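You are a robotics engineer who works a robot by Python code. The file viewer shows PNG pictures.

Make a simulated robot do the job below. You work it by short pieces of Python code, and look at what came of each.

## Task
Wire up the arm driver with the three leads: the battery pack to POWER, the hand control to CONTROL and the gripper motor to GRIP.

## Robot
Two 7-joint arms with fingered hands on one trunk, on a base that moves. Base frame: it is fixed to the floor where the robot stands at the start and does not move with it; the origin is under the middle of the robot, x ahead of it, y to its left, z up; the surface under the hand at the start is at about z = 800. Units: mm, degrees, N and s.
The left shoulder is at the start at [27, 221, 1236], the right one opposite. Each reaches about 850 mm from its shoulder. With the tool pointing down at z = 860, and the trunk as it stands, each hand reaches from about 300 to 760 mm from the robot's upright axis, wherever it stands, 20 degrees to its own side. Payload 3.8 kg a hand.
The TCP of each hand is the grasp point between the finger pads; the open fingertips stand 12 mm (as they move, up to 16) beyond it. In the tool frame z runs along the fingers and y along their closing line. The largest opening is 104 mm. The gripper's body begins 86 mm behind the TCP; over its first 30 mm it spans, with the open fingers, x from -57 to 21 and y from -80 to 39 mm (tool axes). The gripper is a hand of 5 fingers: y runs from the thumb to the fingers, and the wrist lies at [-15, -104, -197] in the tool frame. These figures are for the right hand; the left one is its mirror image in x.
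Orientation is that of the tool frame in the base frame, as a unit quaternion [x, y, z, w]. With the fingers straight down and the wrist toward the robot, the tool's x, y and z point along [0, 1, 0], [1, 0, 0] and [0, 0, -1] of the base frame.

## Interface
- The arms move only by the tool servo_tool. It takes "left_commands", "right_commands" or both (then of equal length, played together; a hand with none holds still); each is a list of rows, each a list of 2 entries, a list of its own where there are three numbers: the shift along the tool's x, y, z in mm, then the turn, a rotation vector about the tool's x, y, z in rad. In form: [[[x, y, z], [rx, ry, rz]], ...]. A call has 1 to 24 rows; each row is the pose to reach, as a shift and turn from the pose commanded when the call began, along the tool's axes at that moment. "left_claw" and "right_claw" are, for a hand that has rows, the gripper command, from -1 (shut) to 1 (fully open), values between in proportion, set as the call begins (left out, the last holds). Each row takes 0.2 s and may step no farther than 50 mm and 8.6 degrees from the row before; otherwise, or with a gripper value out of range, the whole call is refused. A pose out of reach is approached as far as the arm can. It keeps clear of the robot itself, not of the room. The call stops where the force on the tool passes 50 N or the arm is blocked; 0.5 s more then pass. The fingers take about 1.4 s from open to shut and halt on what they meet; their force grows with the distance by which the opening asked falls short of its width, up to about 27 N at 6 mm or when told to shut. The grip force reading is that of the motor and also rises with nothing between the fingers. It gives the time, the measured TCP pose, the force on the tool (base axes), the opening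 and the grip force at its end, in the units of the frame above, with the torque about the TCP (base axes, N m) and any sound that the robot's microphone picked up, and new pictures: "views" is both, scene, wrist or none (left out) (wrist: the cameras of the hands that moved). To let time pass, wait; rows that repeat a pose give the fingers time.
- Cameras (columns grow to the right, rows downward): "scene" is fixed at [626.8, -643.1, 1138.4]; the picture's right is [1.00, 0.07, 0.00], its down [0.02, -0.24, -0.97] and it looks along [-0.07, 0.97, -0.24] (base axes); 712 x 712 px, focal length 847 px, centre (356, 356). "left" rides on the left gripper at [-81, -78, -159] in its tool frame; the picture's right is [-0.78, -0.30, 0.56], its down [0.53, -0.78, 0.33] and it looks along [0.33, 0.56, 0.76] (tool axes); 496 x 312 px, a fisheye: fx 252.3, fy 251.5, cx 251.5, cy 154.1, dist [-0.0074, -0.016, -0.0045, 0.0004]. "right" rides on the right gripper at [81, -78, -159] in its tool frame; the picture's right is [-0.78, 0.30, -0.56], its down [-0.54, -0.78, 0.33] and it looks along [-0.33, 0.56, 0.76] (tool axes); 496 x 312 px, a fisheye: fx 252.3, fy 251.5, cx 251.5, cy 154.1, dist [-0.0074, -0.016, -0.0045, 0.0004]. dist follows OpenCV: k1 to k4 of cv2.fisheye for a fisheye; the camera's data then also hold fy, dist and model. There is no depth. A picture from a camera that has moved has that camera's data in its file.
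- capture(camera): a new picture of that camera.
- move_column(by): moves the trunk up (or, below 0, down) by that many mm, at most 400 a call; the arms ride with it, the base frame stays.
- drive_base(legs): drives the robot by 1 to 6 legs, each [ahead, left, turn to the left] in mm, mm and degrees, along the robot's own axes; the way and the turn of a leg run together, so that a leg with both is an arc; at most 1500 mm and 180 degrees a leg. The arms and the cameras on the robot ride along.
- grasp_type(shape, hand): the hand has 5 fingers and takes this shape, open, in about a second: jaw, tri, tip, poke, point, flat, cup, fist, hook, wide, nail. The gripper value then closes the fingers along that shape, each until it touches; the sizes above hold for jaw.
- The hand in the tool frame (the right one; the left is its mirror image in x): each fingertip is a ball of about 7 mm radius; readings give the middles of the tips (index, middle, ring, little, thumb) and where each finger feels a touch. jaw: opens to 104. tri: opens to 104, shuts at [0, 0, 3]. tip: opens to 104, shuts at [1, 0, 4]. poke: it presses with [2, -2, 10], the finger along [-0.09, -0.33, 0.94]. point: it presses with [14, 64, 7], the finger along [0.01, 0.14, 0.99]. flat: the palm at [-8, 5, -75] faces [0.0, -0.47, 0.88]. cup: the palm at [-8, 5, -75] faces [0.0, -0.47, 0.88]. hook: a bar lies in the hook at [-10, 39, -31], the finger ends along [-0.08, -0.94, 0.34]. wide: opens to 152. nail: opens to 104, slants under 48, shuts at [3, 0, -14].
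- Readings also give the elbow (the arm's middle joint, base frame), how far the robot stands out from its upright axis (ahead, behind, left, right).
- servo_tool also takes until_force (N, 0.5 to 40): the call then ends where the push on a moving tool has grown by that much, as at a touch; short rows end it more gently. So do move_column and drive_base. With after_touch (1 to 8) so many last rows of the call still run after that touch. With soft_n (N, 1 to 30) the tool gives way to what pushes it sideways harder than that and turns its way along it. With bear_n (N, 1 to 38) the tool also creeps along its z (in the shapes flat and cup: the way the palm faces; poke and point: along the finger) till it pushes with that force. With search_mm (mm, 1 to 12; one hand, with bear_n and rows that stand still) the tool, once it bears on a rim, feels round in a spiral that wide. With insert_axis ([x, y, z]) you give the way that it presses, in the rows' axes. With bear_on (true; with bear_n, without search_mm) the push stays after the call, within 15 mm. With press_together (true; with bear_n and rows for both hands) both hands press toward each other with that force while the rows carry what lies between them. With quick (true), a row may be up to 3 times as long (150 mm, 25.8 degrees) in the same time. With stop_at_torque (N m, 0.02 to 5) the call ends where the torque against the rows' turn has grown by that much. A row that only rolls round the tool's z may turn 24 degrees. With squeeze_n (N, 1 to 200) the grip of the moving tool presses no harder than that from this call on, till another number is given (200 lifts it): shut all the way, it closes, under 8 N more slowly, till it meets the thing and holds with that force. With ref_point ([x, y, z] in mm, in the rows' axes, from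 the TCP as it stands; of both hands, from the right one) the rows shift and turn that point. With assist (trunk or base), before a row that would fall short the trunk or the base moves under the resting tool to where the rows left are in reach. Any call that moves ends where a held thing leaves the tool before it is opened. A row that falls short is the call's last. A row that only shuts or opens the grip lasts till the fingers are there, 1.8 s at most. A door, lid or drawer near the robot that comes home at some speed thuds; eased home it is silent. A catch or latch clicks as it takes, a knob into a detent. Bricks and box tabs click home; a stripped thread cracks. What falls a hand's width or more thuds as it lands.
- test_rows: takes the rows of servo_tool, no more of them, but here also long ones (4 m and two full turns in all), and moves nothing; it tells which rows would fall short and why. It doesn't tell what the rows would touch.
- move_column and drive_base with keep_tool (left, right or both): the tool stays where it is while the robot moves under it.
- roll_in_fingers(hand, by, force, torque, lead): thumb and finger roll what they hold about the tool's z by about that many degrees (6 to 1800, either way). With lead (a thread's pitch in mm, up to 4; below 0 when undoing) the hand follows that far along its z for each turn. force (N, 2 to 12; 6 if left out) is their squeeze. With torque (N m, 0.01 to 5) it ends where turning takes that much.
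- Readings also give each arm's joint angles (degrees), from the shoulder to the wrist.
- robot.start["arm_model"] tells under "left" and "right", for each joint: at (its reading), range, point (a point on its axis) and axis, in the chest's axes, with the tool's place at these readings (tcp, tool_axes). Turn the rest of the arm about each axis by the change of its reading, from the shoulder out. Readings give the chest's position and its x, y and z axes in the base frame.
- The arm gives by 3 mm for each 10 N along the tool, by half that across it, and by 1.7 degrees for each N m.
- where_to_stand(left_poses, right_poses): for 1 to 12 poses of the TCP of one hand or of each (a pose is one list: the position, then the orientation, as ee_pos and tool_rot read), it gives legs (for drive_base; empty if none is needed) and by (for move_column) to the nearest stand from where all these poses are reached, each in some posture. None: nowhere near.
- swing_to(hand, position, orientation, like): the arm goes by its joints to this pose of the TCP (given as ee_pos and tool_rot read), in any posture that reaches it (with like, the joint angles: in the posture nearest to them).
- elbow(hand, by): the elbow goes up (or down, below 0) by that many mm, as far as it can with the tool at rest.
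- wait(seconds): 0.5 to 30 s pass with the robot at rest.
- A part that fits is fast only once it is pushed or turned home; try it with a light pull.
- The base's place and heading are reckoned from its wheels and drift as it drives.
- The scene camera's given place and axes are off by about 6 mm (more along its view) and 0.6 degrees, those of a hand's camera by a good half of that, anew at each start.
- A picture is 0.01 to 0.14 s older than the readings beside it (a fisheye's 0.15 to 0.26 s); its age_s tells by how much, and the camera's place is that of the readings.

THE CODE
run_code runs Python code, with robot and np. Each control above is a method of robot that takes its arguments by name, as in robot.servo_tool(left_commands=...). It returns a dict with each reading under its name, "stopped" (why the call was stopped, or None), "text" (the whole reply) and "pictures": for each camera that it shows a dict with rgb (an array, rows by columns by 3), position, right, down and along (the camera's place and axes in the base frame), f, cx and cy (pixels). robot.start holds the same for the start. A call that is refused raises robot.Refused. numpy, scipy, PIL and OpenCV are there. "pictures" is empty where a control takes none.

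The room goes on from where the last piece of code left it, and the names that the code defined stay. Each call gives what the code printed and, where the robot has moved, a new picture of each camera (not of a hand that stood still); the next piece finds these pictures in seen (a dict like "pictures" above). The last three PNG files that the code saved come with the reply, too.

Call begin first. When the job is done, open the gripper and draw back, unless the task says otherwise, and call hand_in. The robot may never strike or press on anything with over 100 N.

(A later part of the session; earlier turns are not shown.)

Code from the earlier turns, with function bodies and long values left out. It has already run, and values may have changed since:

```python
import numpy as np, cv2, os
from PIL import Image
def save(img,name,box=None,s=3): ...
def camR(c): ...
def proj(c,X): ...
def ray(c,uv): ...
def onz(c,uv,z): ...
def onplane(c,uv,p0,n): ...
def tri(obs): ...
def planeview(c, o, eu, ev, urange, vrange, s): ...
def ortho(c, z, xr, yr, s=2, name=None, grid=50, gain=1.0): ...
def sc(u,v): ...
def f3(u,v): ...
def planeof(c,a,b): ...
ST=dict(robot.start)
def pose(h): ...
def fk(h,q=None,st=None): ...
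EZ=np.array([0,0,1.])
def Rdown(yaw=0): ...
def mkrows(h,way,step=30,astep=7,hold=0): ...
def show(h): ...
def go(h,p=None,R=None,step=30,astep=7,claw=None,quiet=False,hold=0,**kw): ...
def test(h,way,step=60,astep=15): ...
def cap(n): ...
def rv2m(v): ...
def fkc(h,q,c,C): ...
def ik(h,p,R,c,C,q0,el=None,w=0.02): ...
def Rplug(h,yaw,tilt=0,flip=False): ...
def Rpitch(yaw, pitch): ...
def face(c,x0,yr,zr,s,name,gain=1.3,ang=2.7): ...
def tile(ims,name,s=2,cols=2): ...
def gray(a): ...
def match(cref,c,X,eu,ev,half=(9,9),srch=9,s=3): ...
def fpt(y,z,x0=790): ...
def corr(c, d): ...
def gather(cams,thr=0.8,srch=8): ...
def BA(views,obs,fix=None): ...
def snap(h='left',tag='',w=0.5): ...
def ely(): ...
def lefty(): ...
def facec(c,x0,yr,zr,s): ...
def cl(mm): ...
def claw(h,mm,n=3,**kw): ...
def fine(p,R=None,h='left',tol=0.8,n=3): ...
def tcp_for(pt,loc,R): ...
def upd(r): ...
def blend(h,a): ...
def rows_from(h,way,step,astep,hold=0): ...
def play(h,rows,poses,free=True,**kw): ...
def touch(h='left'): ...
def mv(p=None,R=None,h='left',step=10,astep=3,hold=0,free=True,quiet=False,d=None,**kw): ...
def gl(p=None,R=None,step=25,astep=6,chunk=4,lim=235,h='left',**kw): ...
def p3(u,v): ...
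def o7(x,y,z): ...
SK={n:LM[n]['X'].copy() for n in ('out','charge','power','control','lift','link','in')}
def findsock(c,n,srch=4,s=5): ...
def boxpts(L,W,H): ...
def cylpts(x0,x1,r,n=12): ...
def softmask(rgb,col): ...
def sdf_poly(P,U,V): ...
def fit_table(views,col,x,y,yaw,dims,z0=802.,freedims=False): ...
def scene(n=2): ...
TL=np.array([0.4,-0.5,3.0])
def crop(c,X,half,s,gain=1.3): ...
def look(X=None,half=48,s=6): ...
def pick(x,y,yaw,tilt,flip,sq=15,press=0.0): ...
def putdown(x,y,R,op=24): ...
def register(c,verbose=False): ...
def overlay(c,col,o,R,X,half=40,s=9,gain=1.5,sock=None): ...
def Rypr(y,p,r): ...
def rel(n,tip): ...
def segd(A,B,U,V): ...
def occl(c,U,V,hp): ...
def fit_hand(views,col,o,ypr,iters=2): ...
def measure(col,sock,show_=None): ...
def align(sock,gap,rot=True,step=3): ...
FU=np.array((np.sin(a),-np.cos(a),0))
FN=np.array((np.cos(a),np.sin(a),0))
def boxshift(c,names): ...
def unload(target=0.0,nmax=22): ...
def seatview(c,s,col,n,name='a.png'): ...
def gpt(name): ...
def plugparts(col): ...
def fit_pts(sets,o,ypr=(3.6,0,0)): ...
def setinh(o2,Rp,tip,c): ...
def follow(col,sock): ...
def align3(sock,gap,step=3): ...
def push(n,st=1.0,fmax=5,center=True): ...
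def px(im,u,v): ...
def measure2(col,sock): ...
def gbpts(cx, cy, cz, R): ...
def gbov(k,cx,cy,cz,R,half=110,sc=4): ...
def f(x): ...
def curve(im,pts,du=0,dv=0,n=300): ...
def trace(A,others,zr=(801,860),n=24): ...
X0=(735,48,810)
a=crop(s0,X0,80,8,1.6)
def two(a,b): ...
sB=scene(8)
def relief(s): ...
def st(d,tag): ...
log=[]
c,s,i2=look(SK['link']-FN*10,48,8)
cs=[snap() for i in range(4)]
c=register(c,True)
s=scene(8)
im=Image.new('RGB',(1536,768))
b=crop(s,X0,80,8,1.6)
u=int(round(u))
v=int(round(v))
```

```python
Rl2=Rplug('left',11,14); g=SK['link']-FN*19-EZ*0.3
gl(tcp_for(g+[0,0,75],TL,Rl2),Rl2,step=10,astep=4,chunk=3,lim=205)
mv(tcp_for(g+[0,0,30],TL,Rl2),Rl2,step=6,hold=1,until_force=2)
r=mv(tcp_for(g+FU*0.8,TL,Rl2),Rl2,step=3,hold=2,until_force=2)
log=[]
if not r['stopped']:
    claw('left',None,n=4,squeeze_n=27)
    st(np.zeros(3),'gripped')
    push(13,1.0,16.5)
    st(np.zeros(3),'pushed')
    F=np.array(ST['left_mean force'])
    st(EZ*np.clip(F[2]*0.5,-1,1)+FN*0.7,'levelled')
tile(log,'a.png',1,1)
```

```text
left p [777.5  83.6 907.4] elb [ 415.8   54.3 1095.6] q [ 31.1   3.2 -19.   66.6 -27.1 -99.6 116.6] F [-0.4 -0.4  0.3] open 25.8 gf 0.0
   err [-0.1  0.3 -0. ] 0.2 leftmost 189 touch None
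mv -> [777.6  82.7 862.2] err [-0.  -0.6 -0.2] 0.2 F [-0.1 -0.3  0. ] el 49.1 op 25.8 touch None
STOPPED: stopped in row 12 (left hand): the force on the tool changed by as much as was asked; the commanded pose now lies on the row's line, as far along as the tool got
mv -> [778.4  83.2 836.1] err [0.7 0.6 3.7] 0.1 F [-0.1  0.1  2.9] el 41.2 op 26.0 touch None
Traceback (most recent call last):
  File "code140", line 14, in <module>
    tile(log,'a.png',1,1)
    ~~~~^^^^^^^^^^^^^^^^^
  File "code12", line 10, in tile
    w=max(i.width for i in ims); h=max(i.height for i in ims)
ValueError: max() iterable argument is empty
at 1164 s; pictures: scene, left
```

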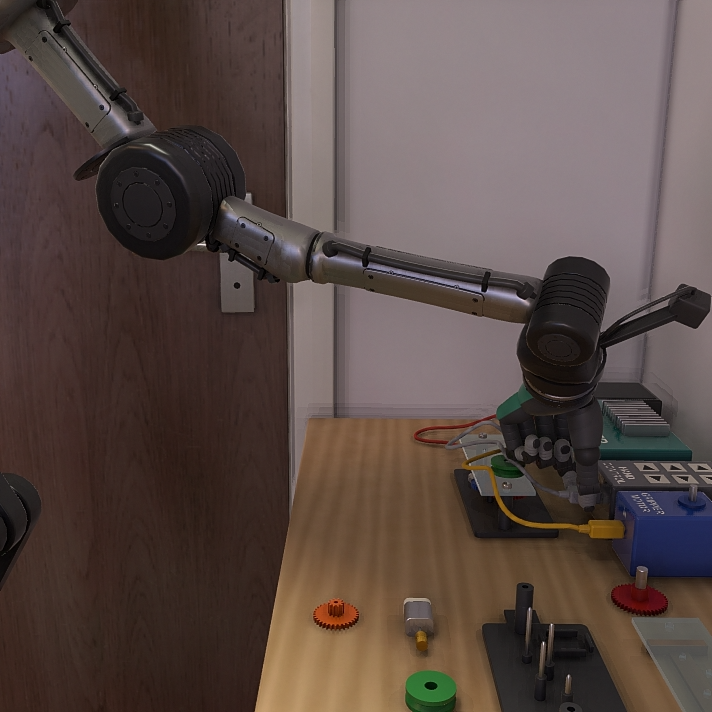

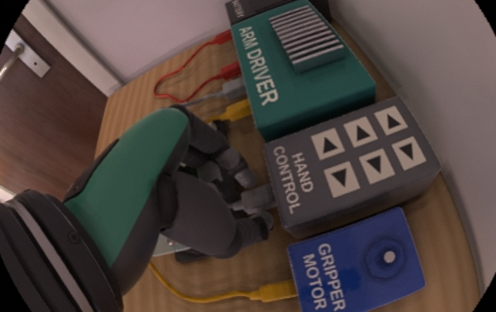

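```python
s=scene(3); i1=crop(s,(745,85,855),64,6,1.7)
print(ST['text'][-900:] if 'text' in ST else '')
mv(d=(0,0,14),step=3,hold=2)
s=scene(3); i2=crop(s,(745,85,855),64,6,1.7)
tile([i1,i2],'a.png',1,2)
print(robot.start['arm_model']['left']['range'])
```

```text
7, 0.708, 0.001, -0.001]
right_wrist_force: [0.7, 0.2, 1.4]
right_mean force: [-0.43, 0.49, -0.45]
right_torque: [0.01, -0.01, 0.0]
right_opening: 0.4
right_grasp_force: 0.0
right_shape: fist
right_fingertips: [[4.9, -5.7, -56.8], [-9.9, -7.5, -57.3], [-25.2, -10.0, -62.4], [-37.6, -9.9, -66.7], [20.6, 18.0, -18.6]]
right_joint angles: [37.2, 124.3, -79.4, 135.4, 38.9, -13.4, 58.0]
right_elbow: [166.0, -652.8, 1448.8]
left joints allow a turn about the tool's z of: [130.0, -30.0]
trunk travel left (down, up): [-403.0, 53.0]
robot x, y, heading: [232.3, -174.2, -0.1]
stands out: [560.0, 377.0, 363.0, 539.0]
chest position: [204.7, -173.3, 1333.8]
chest axes: [[1.0, 0.0003, -0.0087], [-0.0003, 1.0, 0.0001], [0.0087, -0.0001, 1.0]]
stopped in row 12 (left hand): the force on the tool changed by as much as was asked; the commanded pose now lies on the row's line, as far along as the tool got
mv -> [777.7  83.6 848.4] err [-0.7  0.4 -1.7] 0.2 F [-0.2 -0.2 -0.1] el 44.6 op 26.0 touch None
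[[-66.0, 170.0], [-23.0, 147.0], [-147.0, 147.0], [2.0, 144.0], [-164.0, 164.0], [-115.0, 115.0], [-172.0, 172.0]]
at 1166 s; pictures: scene, left, a.png
```

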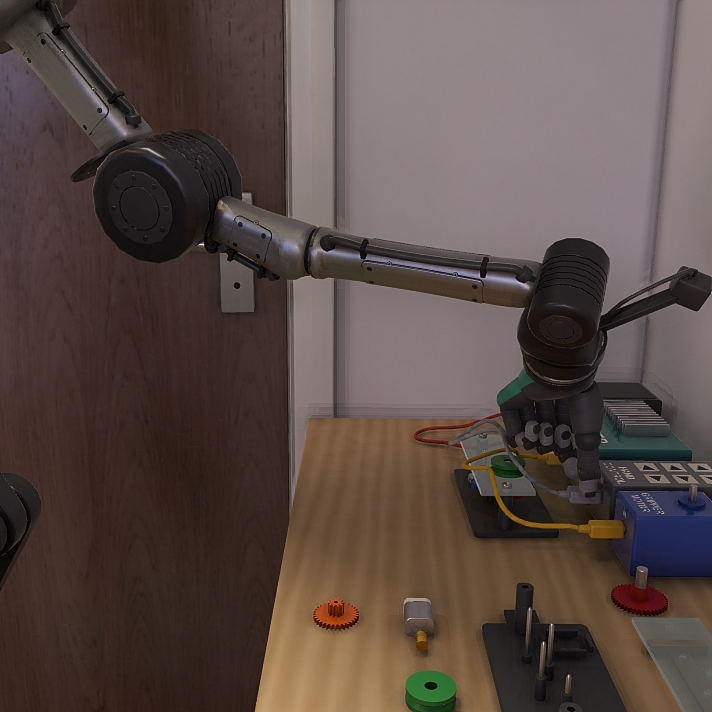

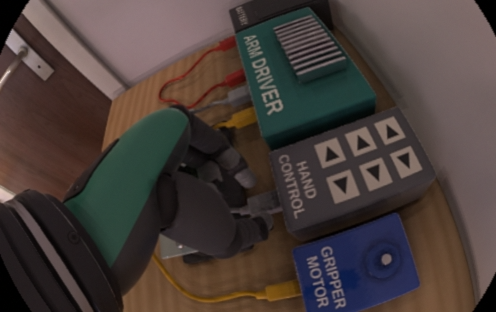

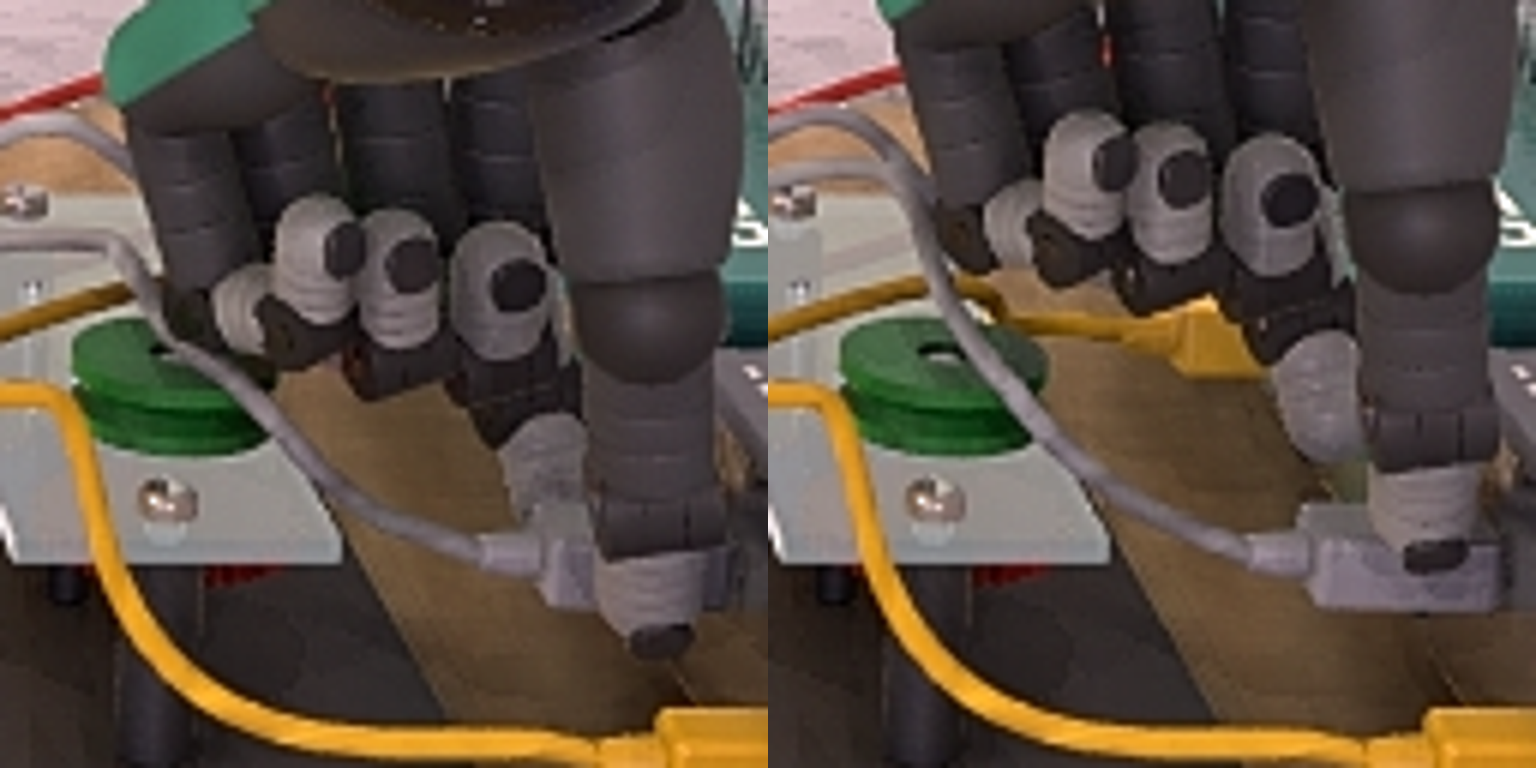

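```python
Rl2=Rplug('left',10,6); g=SK['link']-FN*19.5-EZ*0.3+FU*0.8
mv(tcp_for(g+[0,0,18],TL,Rl2),Rl2,step=3,astep=2,hold=1,until_force=2)
r=mv(tcp_for(g,TL,Rl2),Rl2,step=2.5,hold=2,until_force=2)
log=[]; st(np.zeros(3),'open')
if not r['stopped']:
    claw('left',None,n=4,squeeze_n=27)
    st(np.zeros(3),'gripped')
    push(13,1.0,16.5)
    st(np.zeros(3),'pushed')
    F=np.array(ST['left_mean force'])
    st(EZ*np.clip(F[2]*0.5,-1,1)+FN*0.7,'levelled')
tile(log,'a.png',1,1)
```

```text
mv -> [777.3  81.7 849.2] err [-0.3 -0.9 -1.3] 0.3 F [0.8 0.3 0.7] el 39.2 op 26.0 touch None
mv -> [776.4  83.4 831.2] err [-1.2  0.8 -1.3] 0.4 F [0.4 0.  0.2] el 36.5 op 26.0 touch None
open [776.7  83.5 831.5] F [-0.1 -0.2  0.2] T None None
claw None open 12.2 gf 27.0 tips [[-0.4, 11.0, 4.5], [8.7, -4.3, -55.6], [25.5, -6.1, -64.2], [36.6, -7.5, -68.9], [-0.9, -12.9, 1.9]] [('left_touch', [[-1.3, 7.4, 2.9], None, None, None, [0.4, -8.6, 1.5]])]
gripped [776.6  83.3 831.3] F [-0.5 -0.5  0.3] T None [[-0.6, 7.4, 3.2], None, None, None, [-0.1, -8.2, 1.6]]
 +1.0 pos [777.9  82.8 831.7] F(along,left,up) [-2.6 -0.7  0.2] gf 26.8 [[-1.5, 8.1, 2.8], None, None, None, [0.2, -7.6, 0.7]]
 +2.0 pos [778.1  82.8 831.6] F(along,left,up) [-5.  -0.8 -0. ] gf 27.2 [[-0.5, 7.6, 2.5], None, None, None, [0.3, -8.6, 1.5]]
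 +3.0 pos [778.4  82.9 831.5] F(along,left,up) [-6.8 -0.3  0. ] gf 27.0 [[-1.3, 7.9, 3.1], None, None, None, [0.1, -9.2, 3.2]]
 +4.0 pos [777.9  83.5 831. ] F(along,left,up) [-8.5 -1.2  0.2] gf 26.7 [[-0.3, 8.3, 3.5], None, None, None, [0.6, -7.3, 2.3]]
 +5.0 pos [777.9  83.1 830.6] F(along,left,up) [-9.6 -1.7  0.1] gf 26.8 [[-0.6, 8.3, 3.0], None, None, None, [0.0, -8.4, 1.7]]
 +6.0 pos [778.2  83.1 830.5] F(along,left,up) [-11.6  -1.2   0.8] gf 27.4 [[0.6, 8.2, 3.1], None, None, None, [-0.7, -8.5, 1.7]]
 +7.0 pos [777.9  83.1 830.5] F(along,left,up) [-14.2  -1.2   0.8] gf 27.1 [[0.3, 7.0, 3.4], None, None, None, [0.4, -8.3, 1.9]]
 +8.0 pos [778.   83.1 830.7] F(along,left,up) [-14.4  -1.3  -0.2] gf 27.1 [[0.1, 8.6, 2.8], None, None, None, [0.4, -8.6, 1.8]]
 +9.0 pos [778.2  82.9 830.7] F(along,left,up) [-16.2  -0.5   0.5] gf 27.2 [[0.1, 8.1, 2.6], None, None, None, [0.2, -8.3, 2.3]]
 +10.0 pos [781.   83.1 829.7] F(along,left,up) [-13.8  -0.8   0.6] gf 27.3 [[-0.2, 7.5, 2.9], None, None, None, [3.4, -8.5, 1.6]]
 +11.0 pos [780.9  83.  829.6] F(along,left,up) [-15.8   0.7   0.1] gf 26.7 [[0.1, 7.6, 3.3], None, None, None, [2.8, -8.2, 2.0]]
 +12.0 pos [783.6  83.4 830.1] F(along,left,up) [-16.5   0.3   1.4] gf 26.6 [[0.3, 8.0, 2.9], None, None, None, [5.1, -7.3, 1.5]]
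pushed [783.6  83.5 830. ] F [-15.7  -0.4   1.5] T None [[0.4, 7.7, 3.1], None, None, None, [4.4, -6.5, 0.5]]
levelled [783.7  83.5 830.1] F [-17.2  -1.1   0.2] T None [[0.3, 7.7, 2.8], None, None, None, [4.7, -8.4, 0.5]]
at 1190 s; pictures: scene, left, a.png
```

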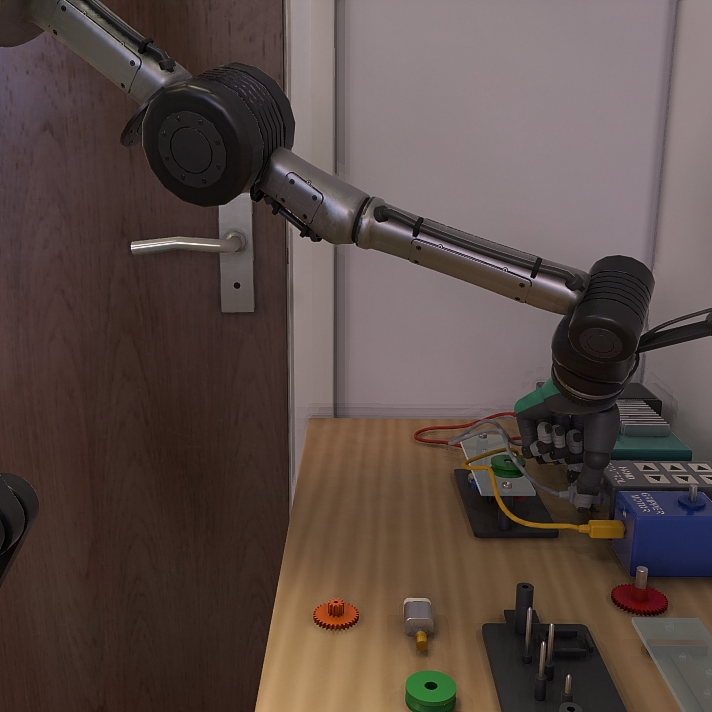

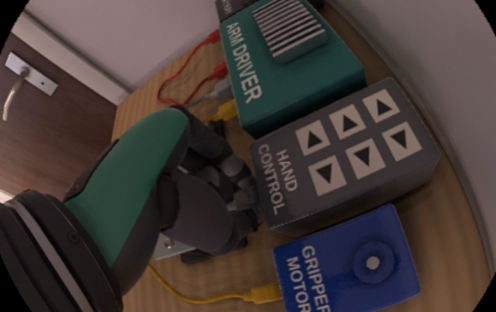

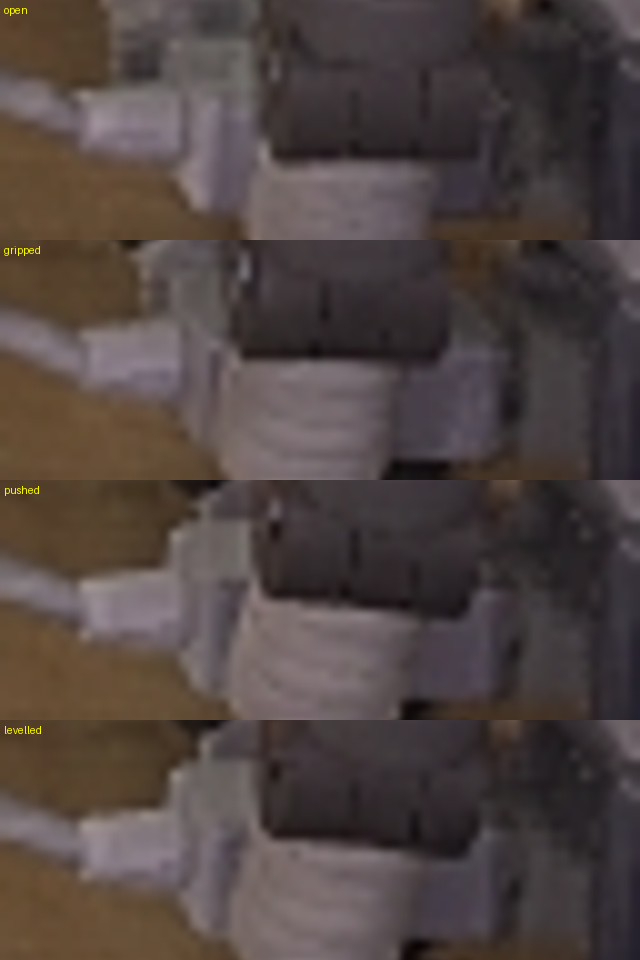

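```python
mv(d=-FN*5,step=1,hold=2,free=False); unload(-2.0)
claw('left',16); claw('left',25); blend('left',0.7)
mv(d=-FN*3+EZ*50,step=3,hold=1,until_force=3)
gl((735,80,940),Rplug('left',-10,14),step=12,astep=5,chunk=3,lim=205)
s=scene(8)
im=Image.new('RGB',(1536,768)); im.paste(crop(s,SK['link']-FN*10,48,8),(768,0)); im.paste(crop(s,SK['grip']-FN*12,48,8),(0,0)); im.save('b.png')
b=crop(s,X0,80,8,1.6); two(a,b).save('a.png')
```

```text
mv -> [781.5  83.5 831. ] err [-3.6  1.  -2. ] 0.5 F [-10.4  -0.7  -0.6] el 34.0 op 11.2 touch [[0.5, 7.9, 2.7], None, None, None, [3.2, -8.9, 2.3]]
 -1 [781.2  83.6 831.2] [-8.5 -1.  -1.1]
 -2 [780.2  83.8 830.9] [-6.2 -1.  -0.2]
 -3 [779.8  83.8 831.2] [-4.  -0.9 -0.5]
 -4 [779.8  83.8 831.2] [-3.6 -1.  -0.1]
 -5 [779.8  83.7 831.9] [-0.9 -0.3 -0.1]
claw 16 open 17.4 gf 10.3 tips [[-0.6, 13.7, 3.0], [8.3, -3.8, -49.9], [24.9, -7.2, -57.9], [36.1, -8.3, -65.1], [-0.8, -13.8, 2.3]] [('left_touch', [[0.1, 7.1, 2.4], None, None, None, [-0.4, -8.1, 2.2]])]
claw 25 open 24.1 gf 0.0 tips [[-0.2, 19.0, 4.8], [8.5, -4.0, -46.7], [24.7, -6.7, -54.1], [36.7, -6.8, -61.5], [-0.3, -20.1, 2.8]] []
mv -> [776.5  81.2 882.2] err [-0.5 -0.6 -0. ] 0.1 F [-0.7  0.3  0.1] el 55.4 op 24.2 touch None
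left p [734.   81.1 941.3] elb [ 362.3  120.9 1074.4] q [  19.    17.1  -25.1   95.1  -16.3 -100.4  102.1] F [0.1 0.2 0.1] open 24.2 gf 0.0
   err [-1.   1.1  1.3] 0.18 leftmost 192 touch None
at 1207 s; pictures: scene, left, b.png, a.png
```

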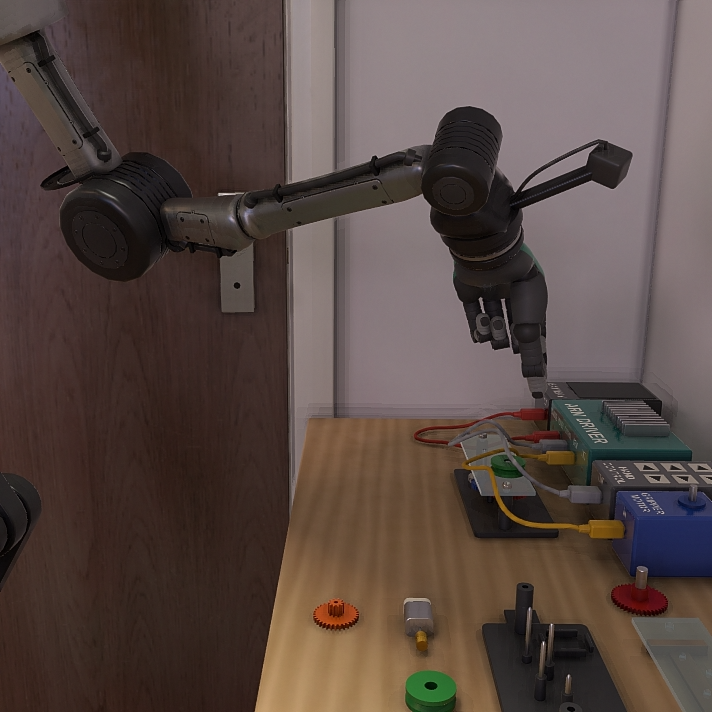

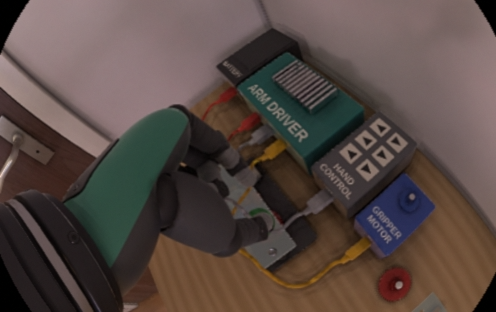

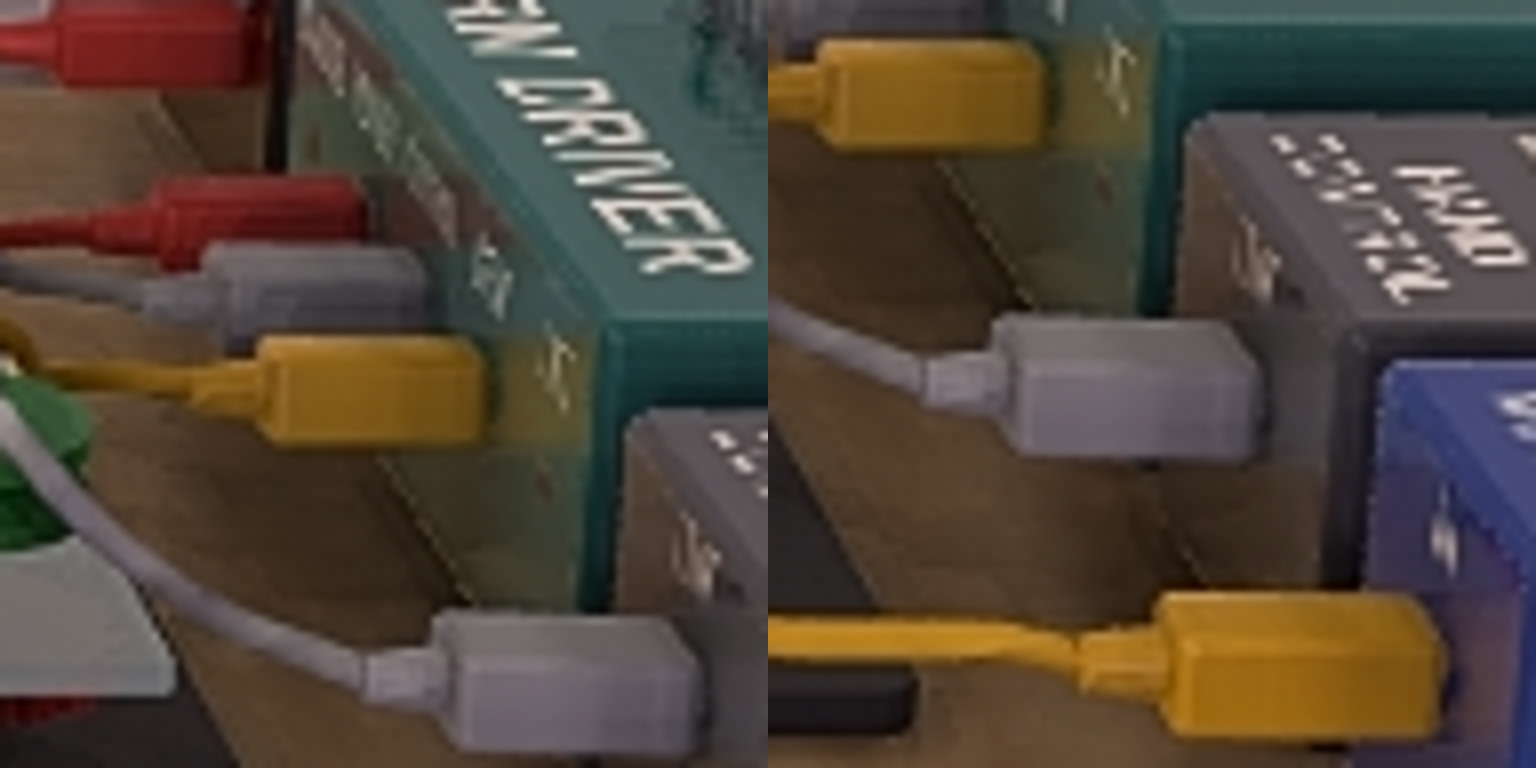

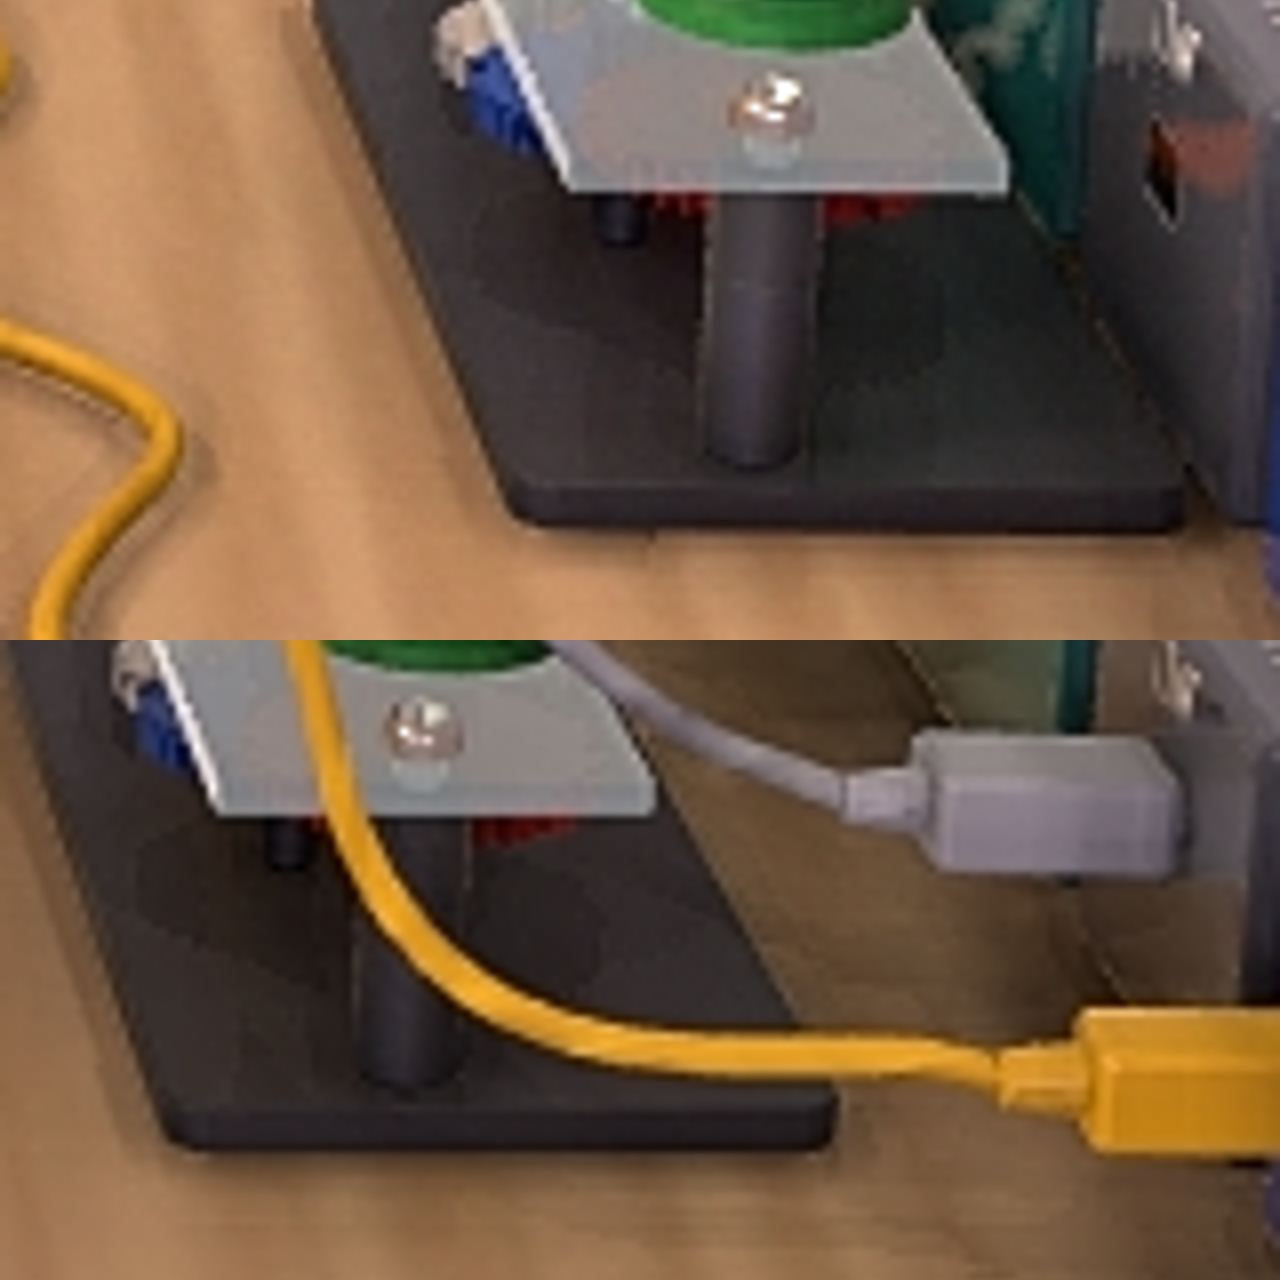

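```python
sA=scene(4)
gl((670,50,975),Rplug('left',-50,12),step=15,astep=6,chunk=3,lim=200)
gl((610,20,990),Rpitch(0,15),step=15,astep=6,chunk=3,lim=200)
claw('left',100,n=5)
r=upd(robot.wait(seconds=25))
sB=scene(4)
print(pose('left')[0],pose('right')[0],ST['left_opening'],touch(),r.get('left_mean force'))
tile([crop(k,(745,130,835),95,4) for k in (sA,sB)],'a.png',1,2)
for nm,X,h in (('gearbox',(730,48,805),16),('link',SK['link']-FN*14,20),('in',SK['in']-FN*14,22),('grip/control/power',SK['control']-FN*14,22),('out',SK['out']-FN*14,16)):
    u,v=np.round(proj(sB,np.array(X,float))).astype(int)
    A=sA['rgb'][v-h:v+h,u-h:u+h].mean(2); B=sB['rgb'][v-h:v+h,u-h:u+h].mean(2)
    print(nm,np.round(cv2.phaseCorrelate(A,B)[0],2))
```

```text
elbow lowered 201.5 -> 142.8
left p [670.2  49.  975.2] elb [ 266.7  142.8 1055.7] q [ -0.9  20.2 -13.6 122.1  -6.5 -86.7  62.7] F [0.2 0.4 0.5] open 24.2 gf 0.0
   err [ 0.2 -1.   0.2] 0.13 leftmost 208 touch None
   elbow lowered 210.0 -> 121.6
left p [610.7  20.2 990.6] elb [ 158.2  147.1 1068.3] q [-23.4  21.1  -8.8 138.   -4.3 -61.3  24.6] F [-0.3 -0.2 -0.1] open 24.2 gf 0.0
   err [0.7 0.2 0.6] 0.38 leftmost 213 touch None
claw 100 open 94.2 gf 0.0 tips [[-0.3, 56.0, 3.1], [8.5, -4.0, -46.7], [24.7, -6.7, -54.1], [37.0, -9.1, -61.9], [-0.4, -58.4, 1.8]] []
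[609.   19.2 989.6] [ 501.1 -599.3 1020.2] 94.2 None [-0.02, -0.03, -0.04]
gearbox [-0.  -0.1]
link [ 0. -0.]
in [0.5 0.5]
grip/control/power [0.5 0.4]
out [-0.1  0. ]
at 1242 s; pictures: scene, left, a.png
```

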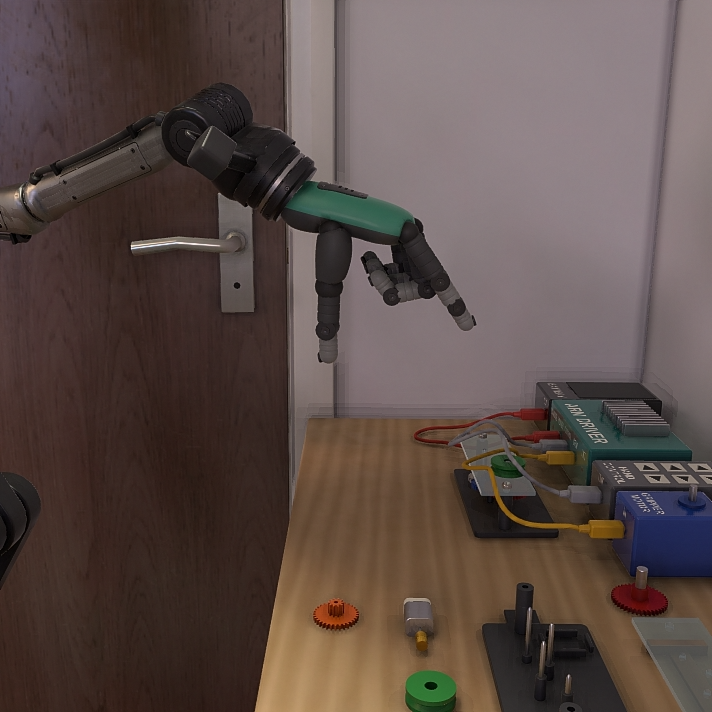

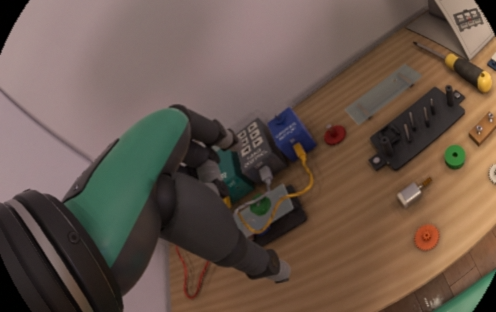

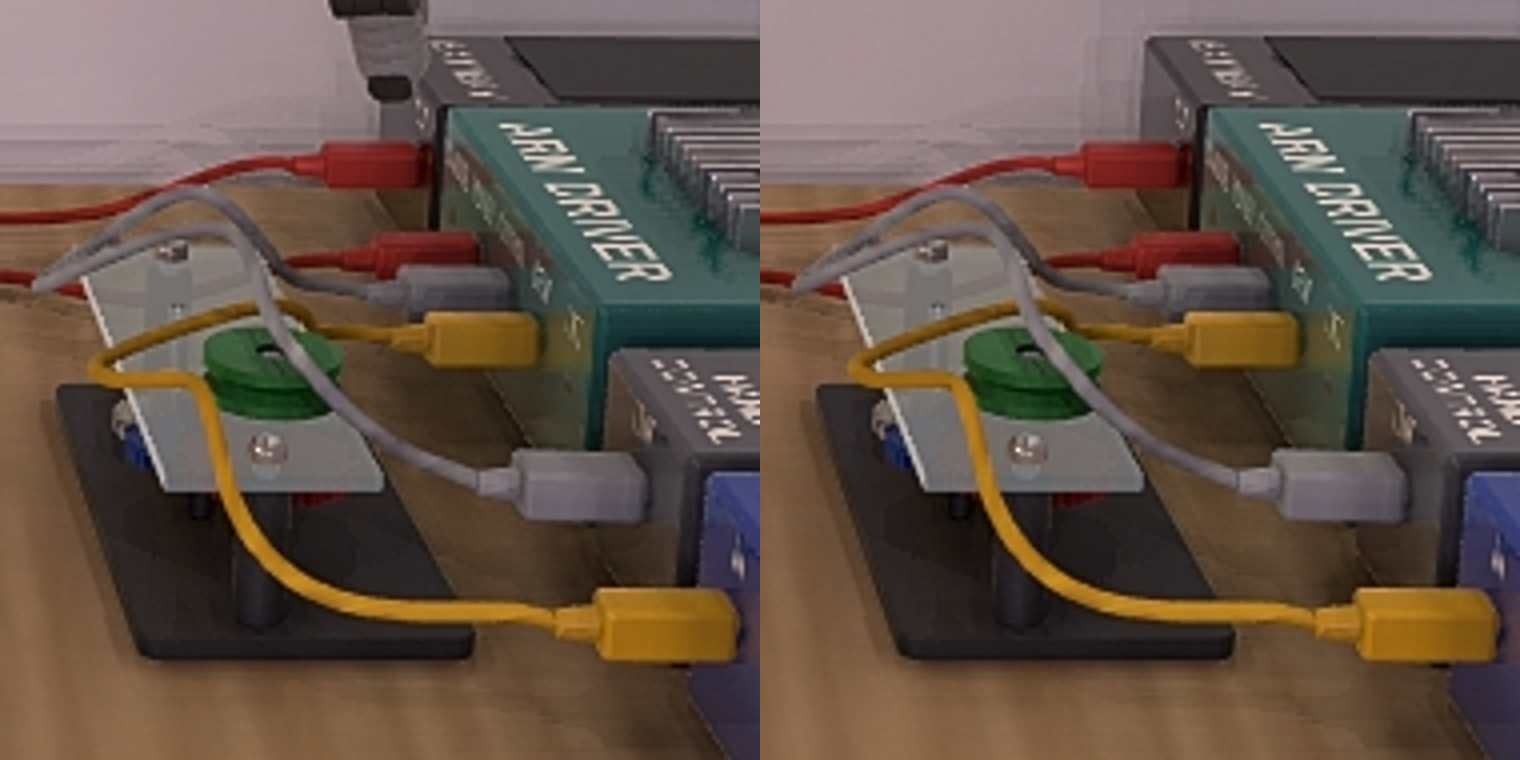

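Request:
hand_in()

```text
Handed in.
```

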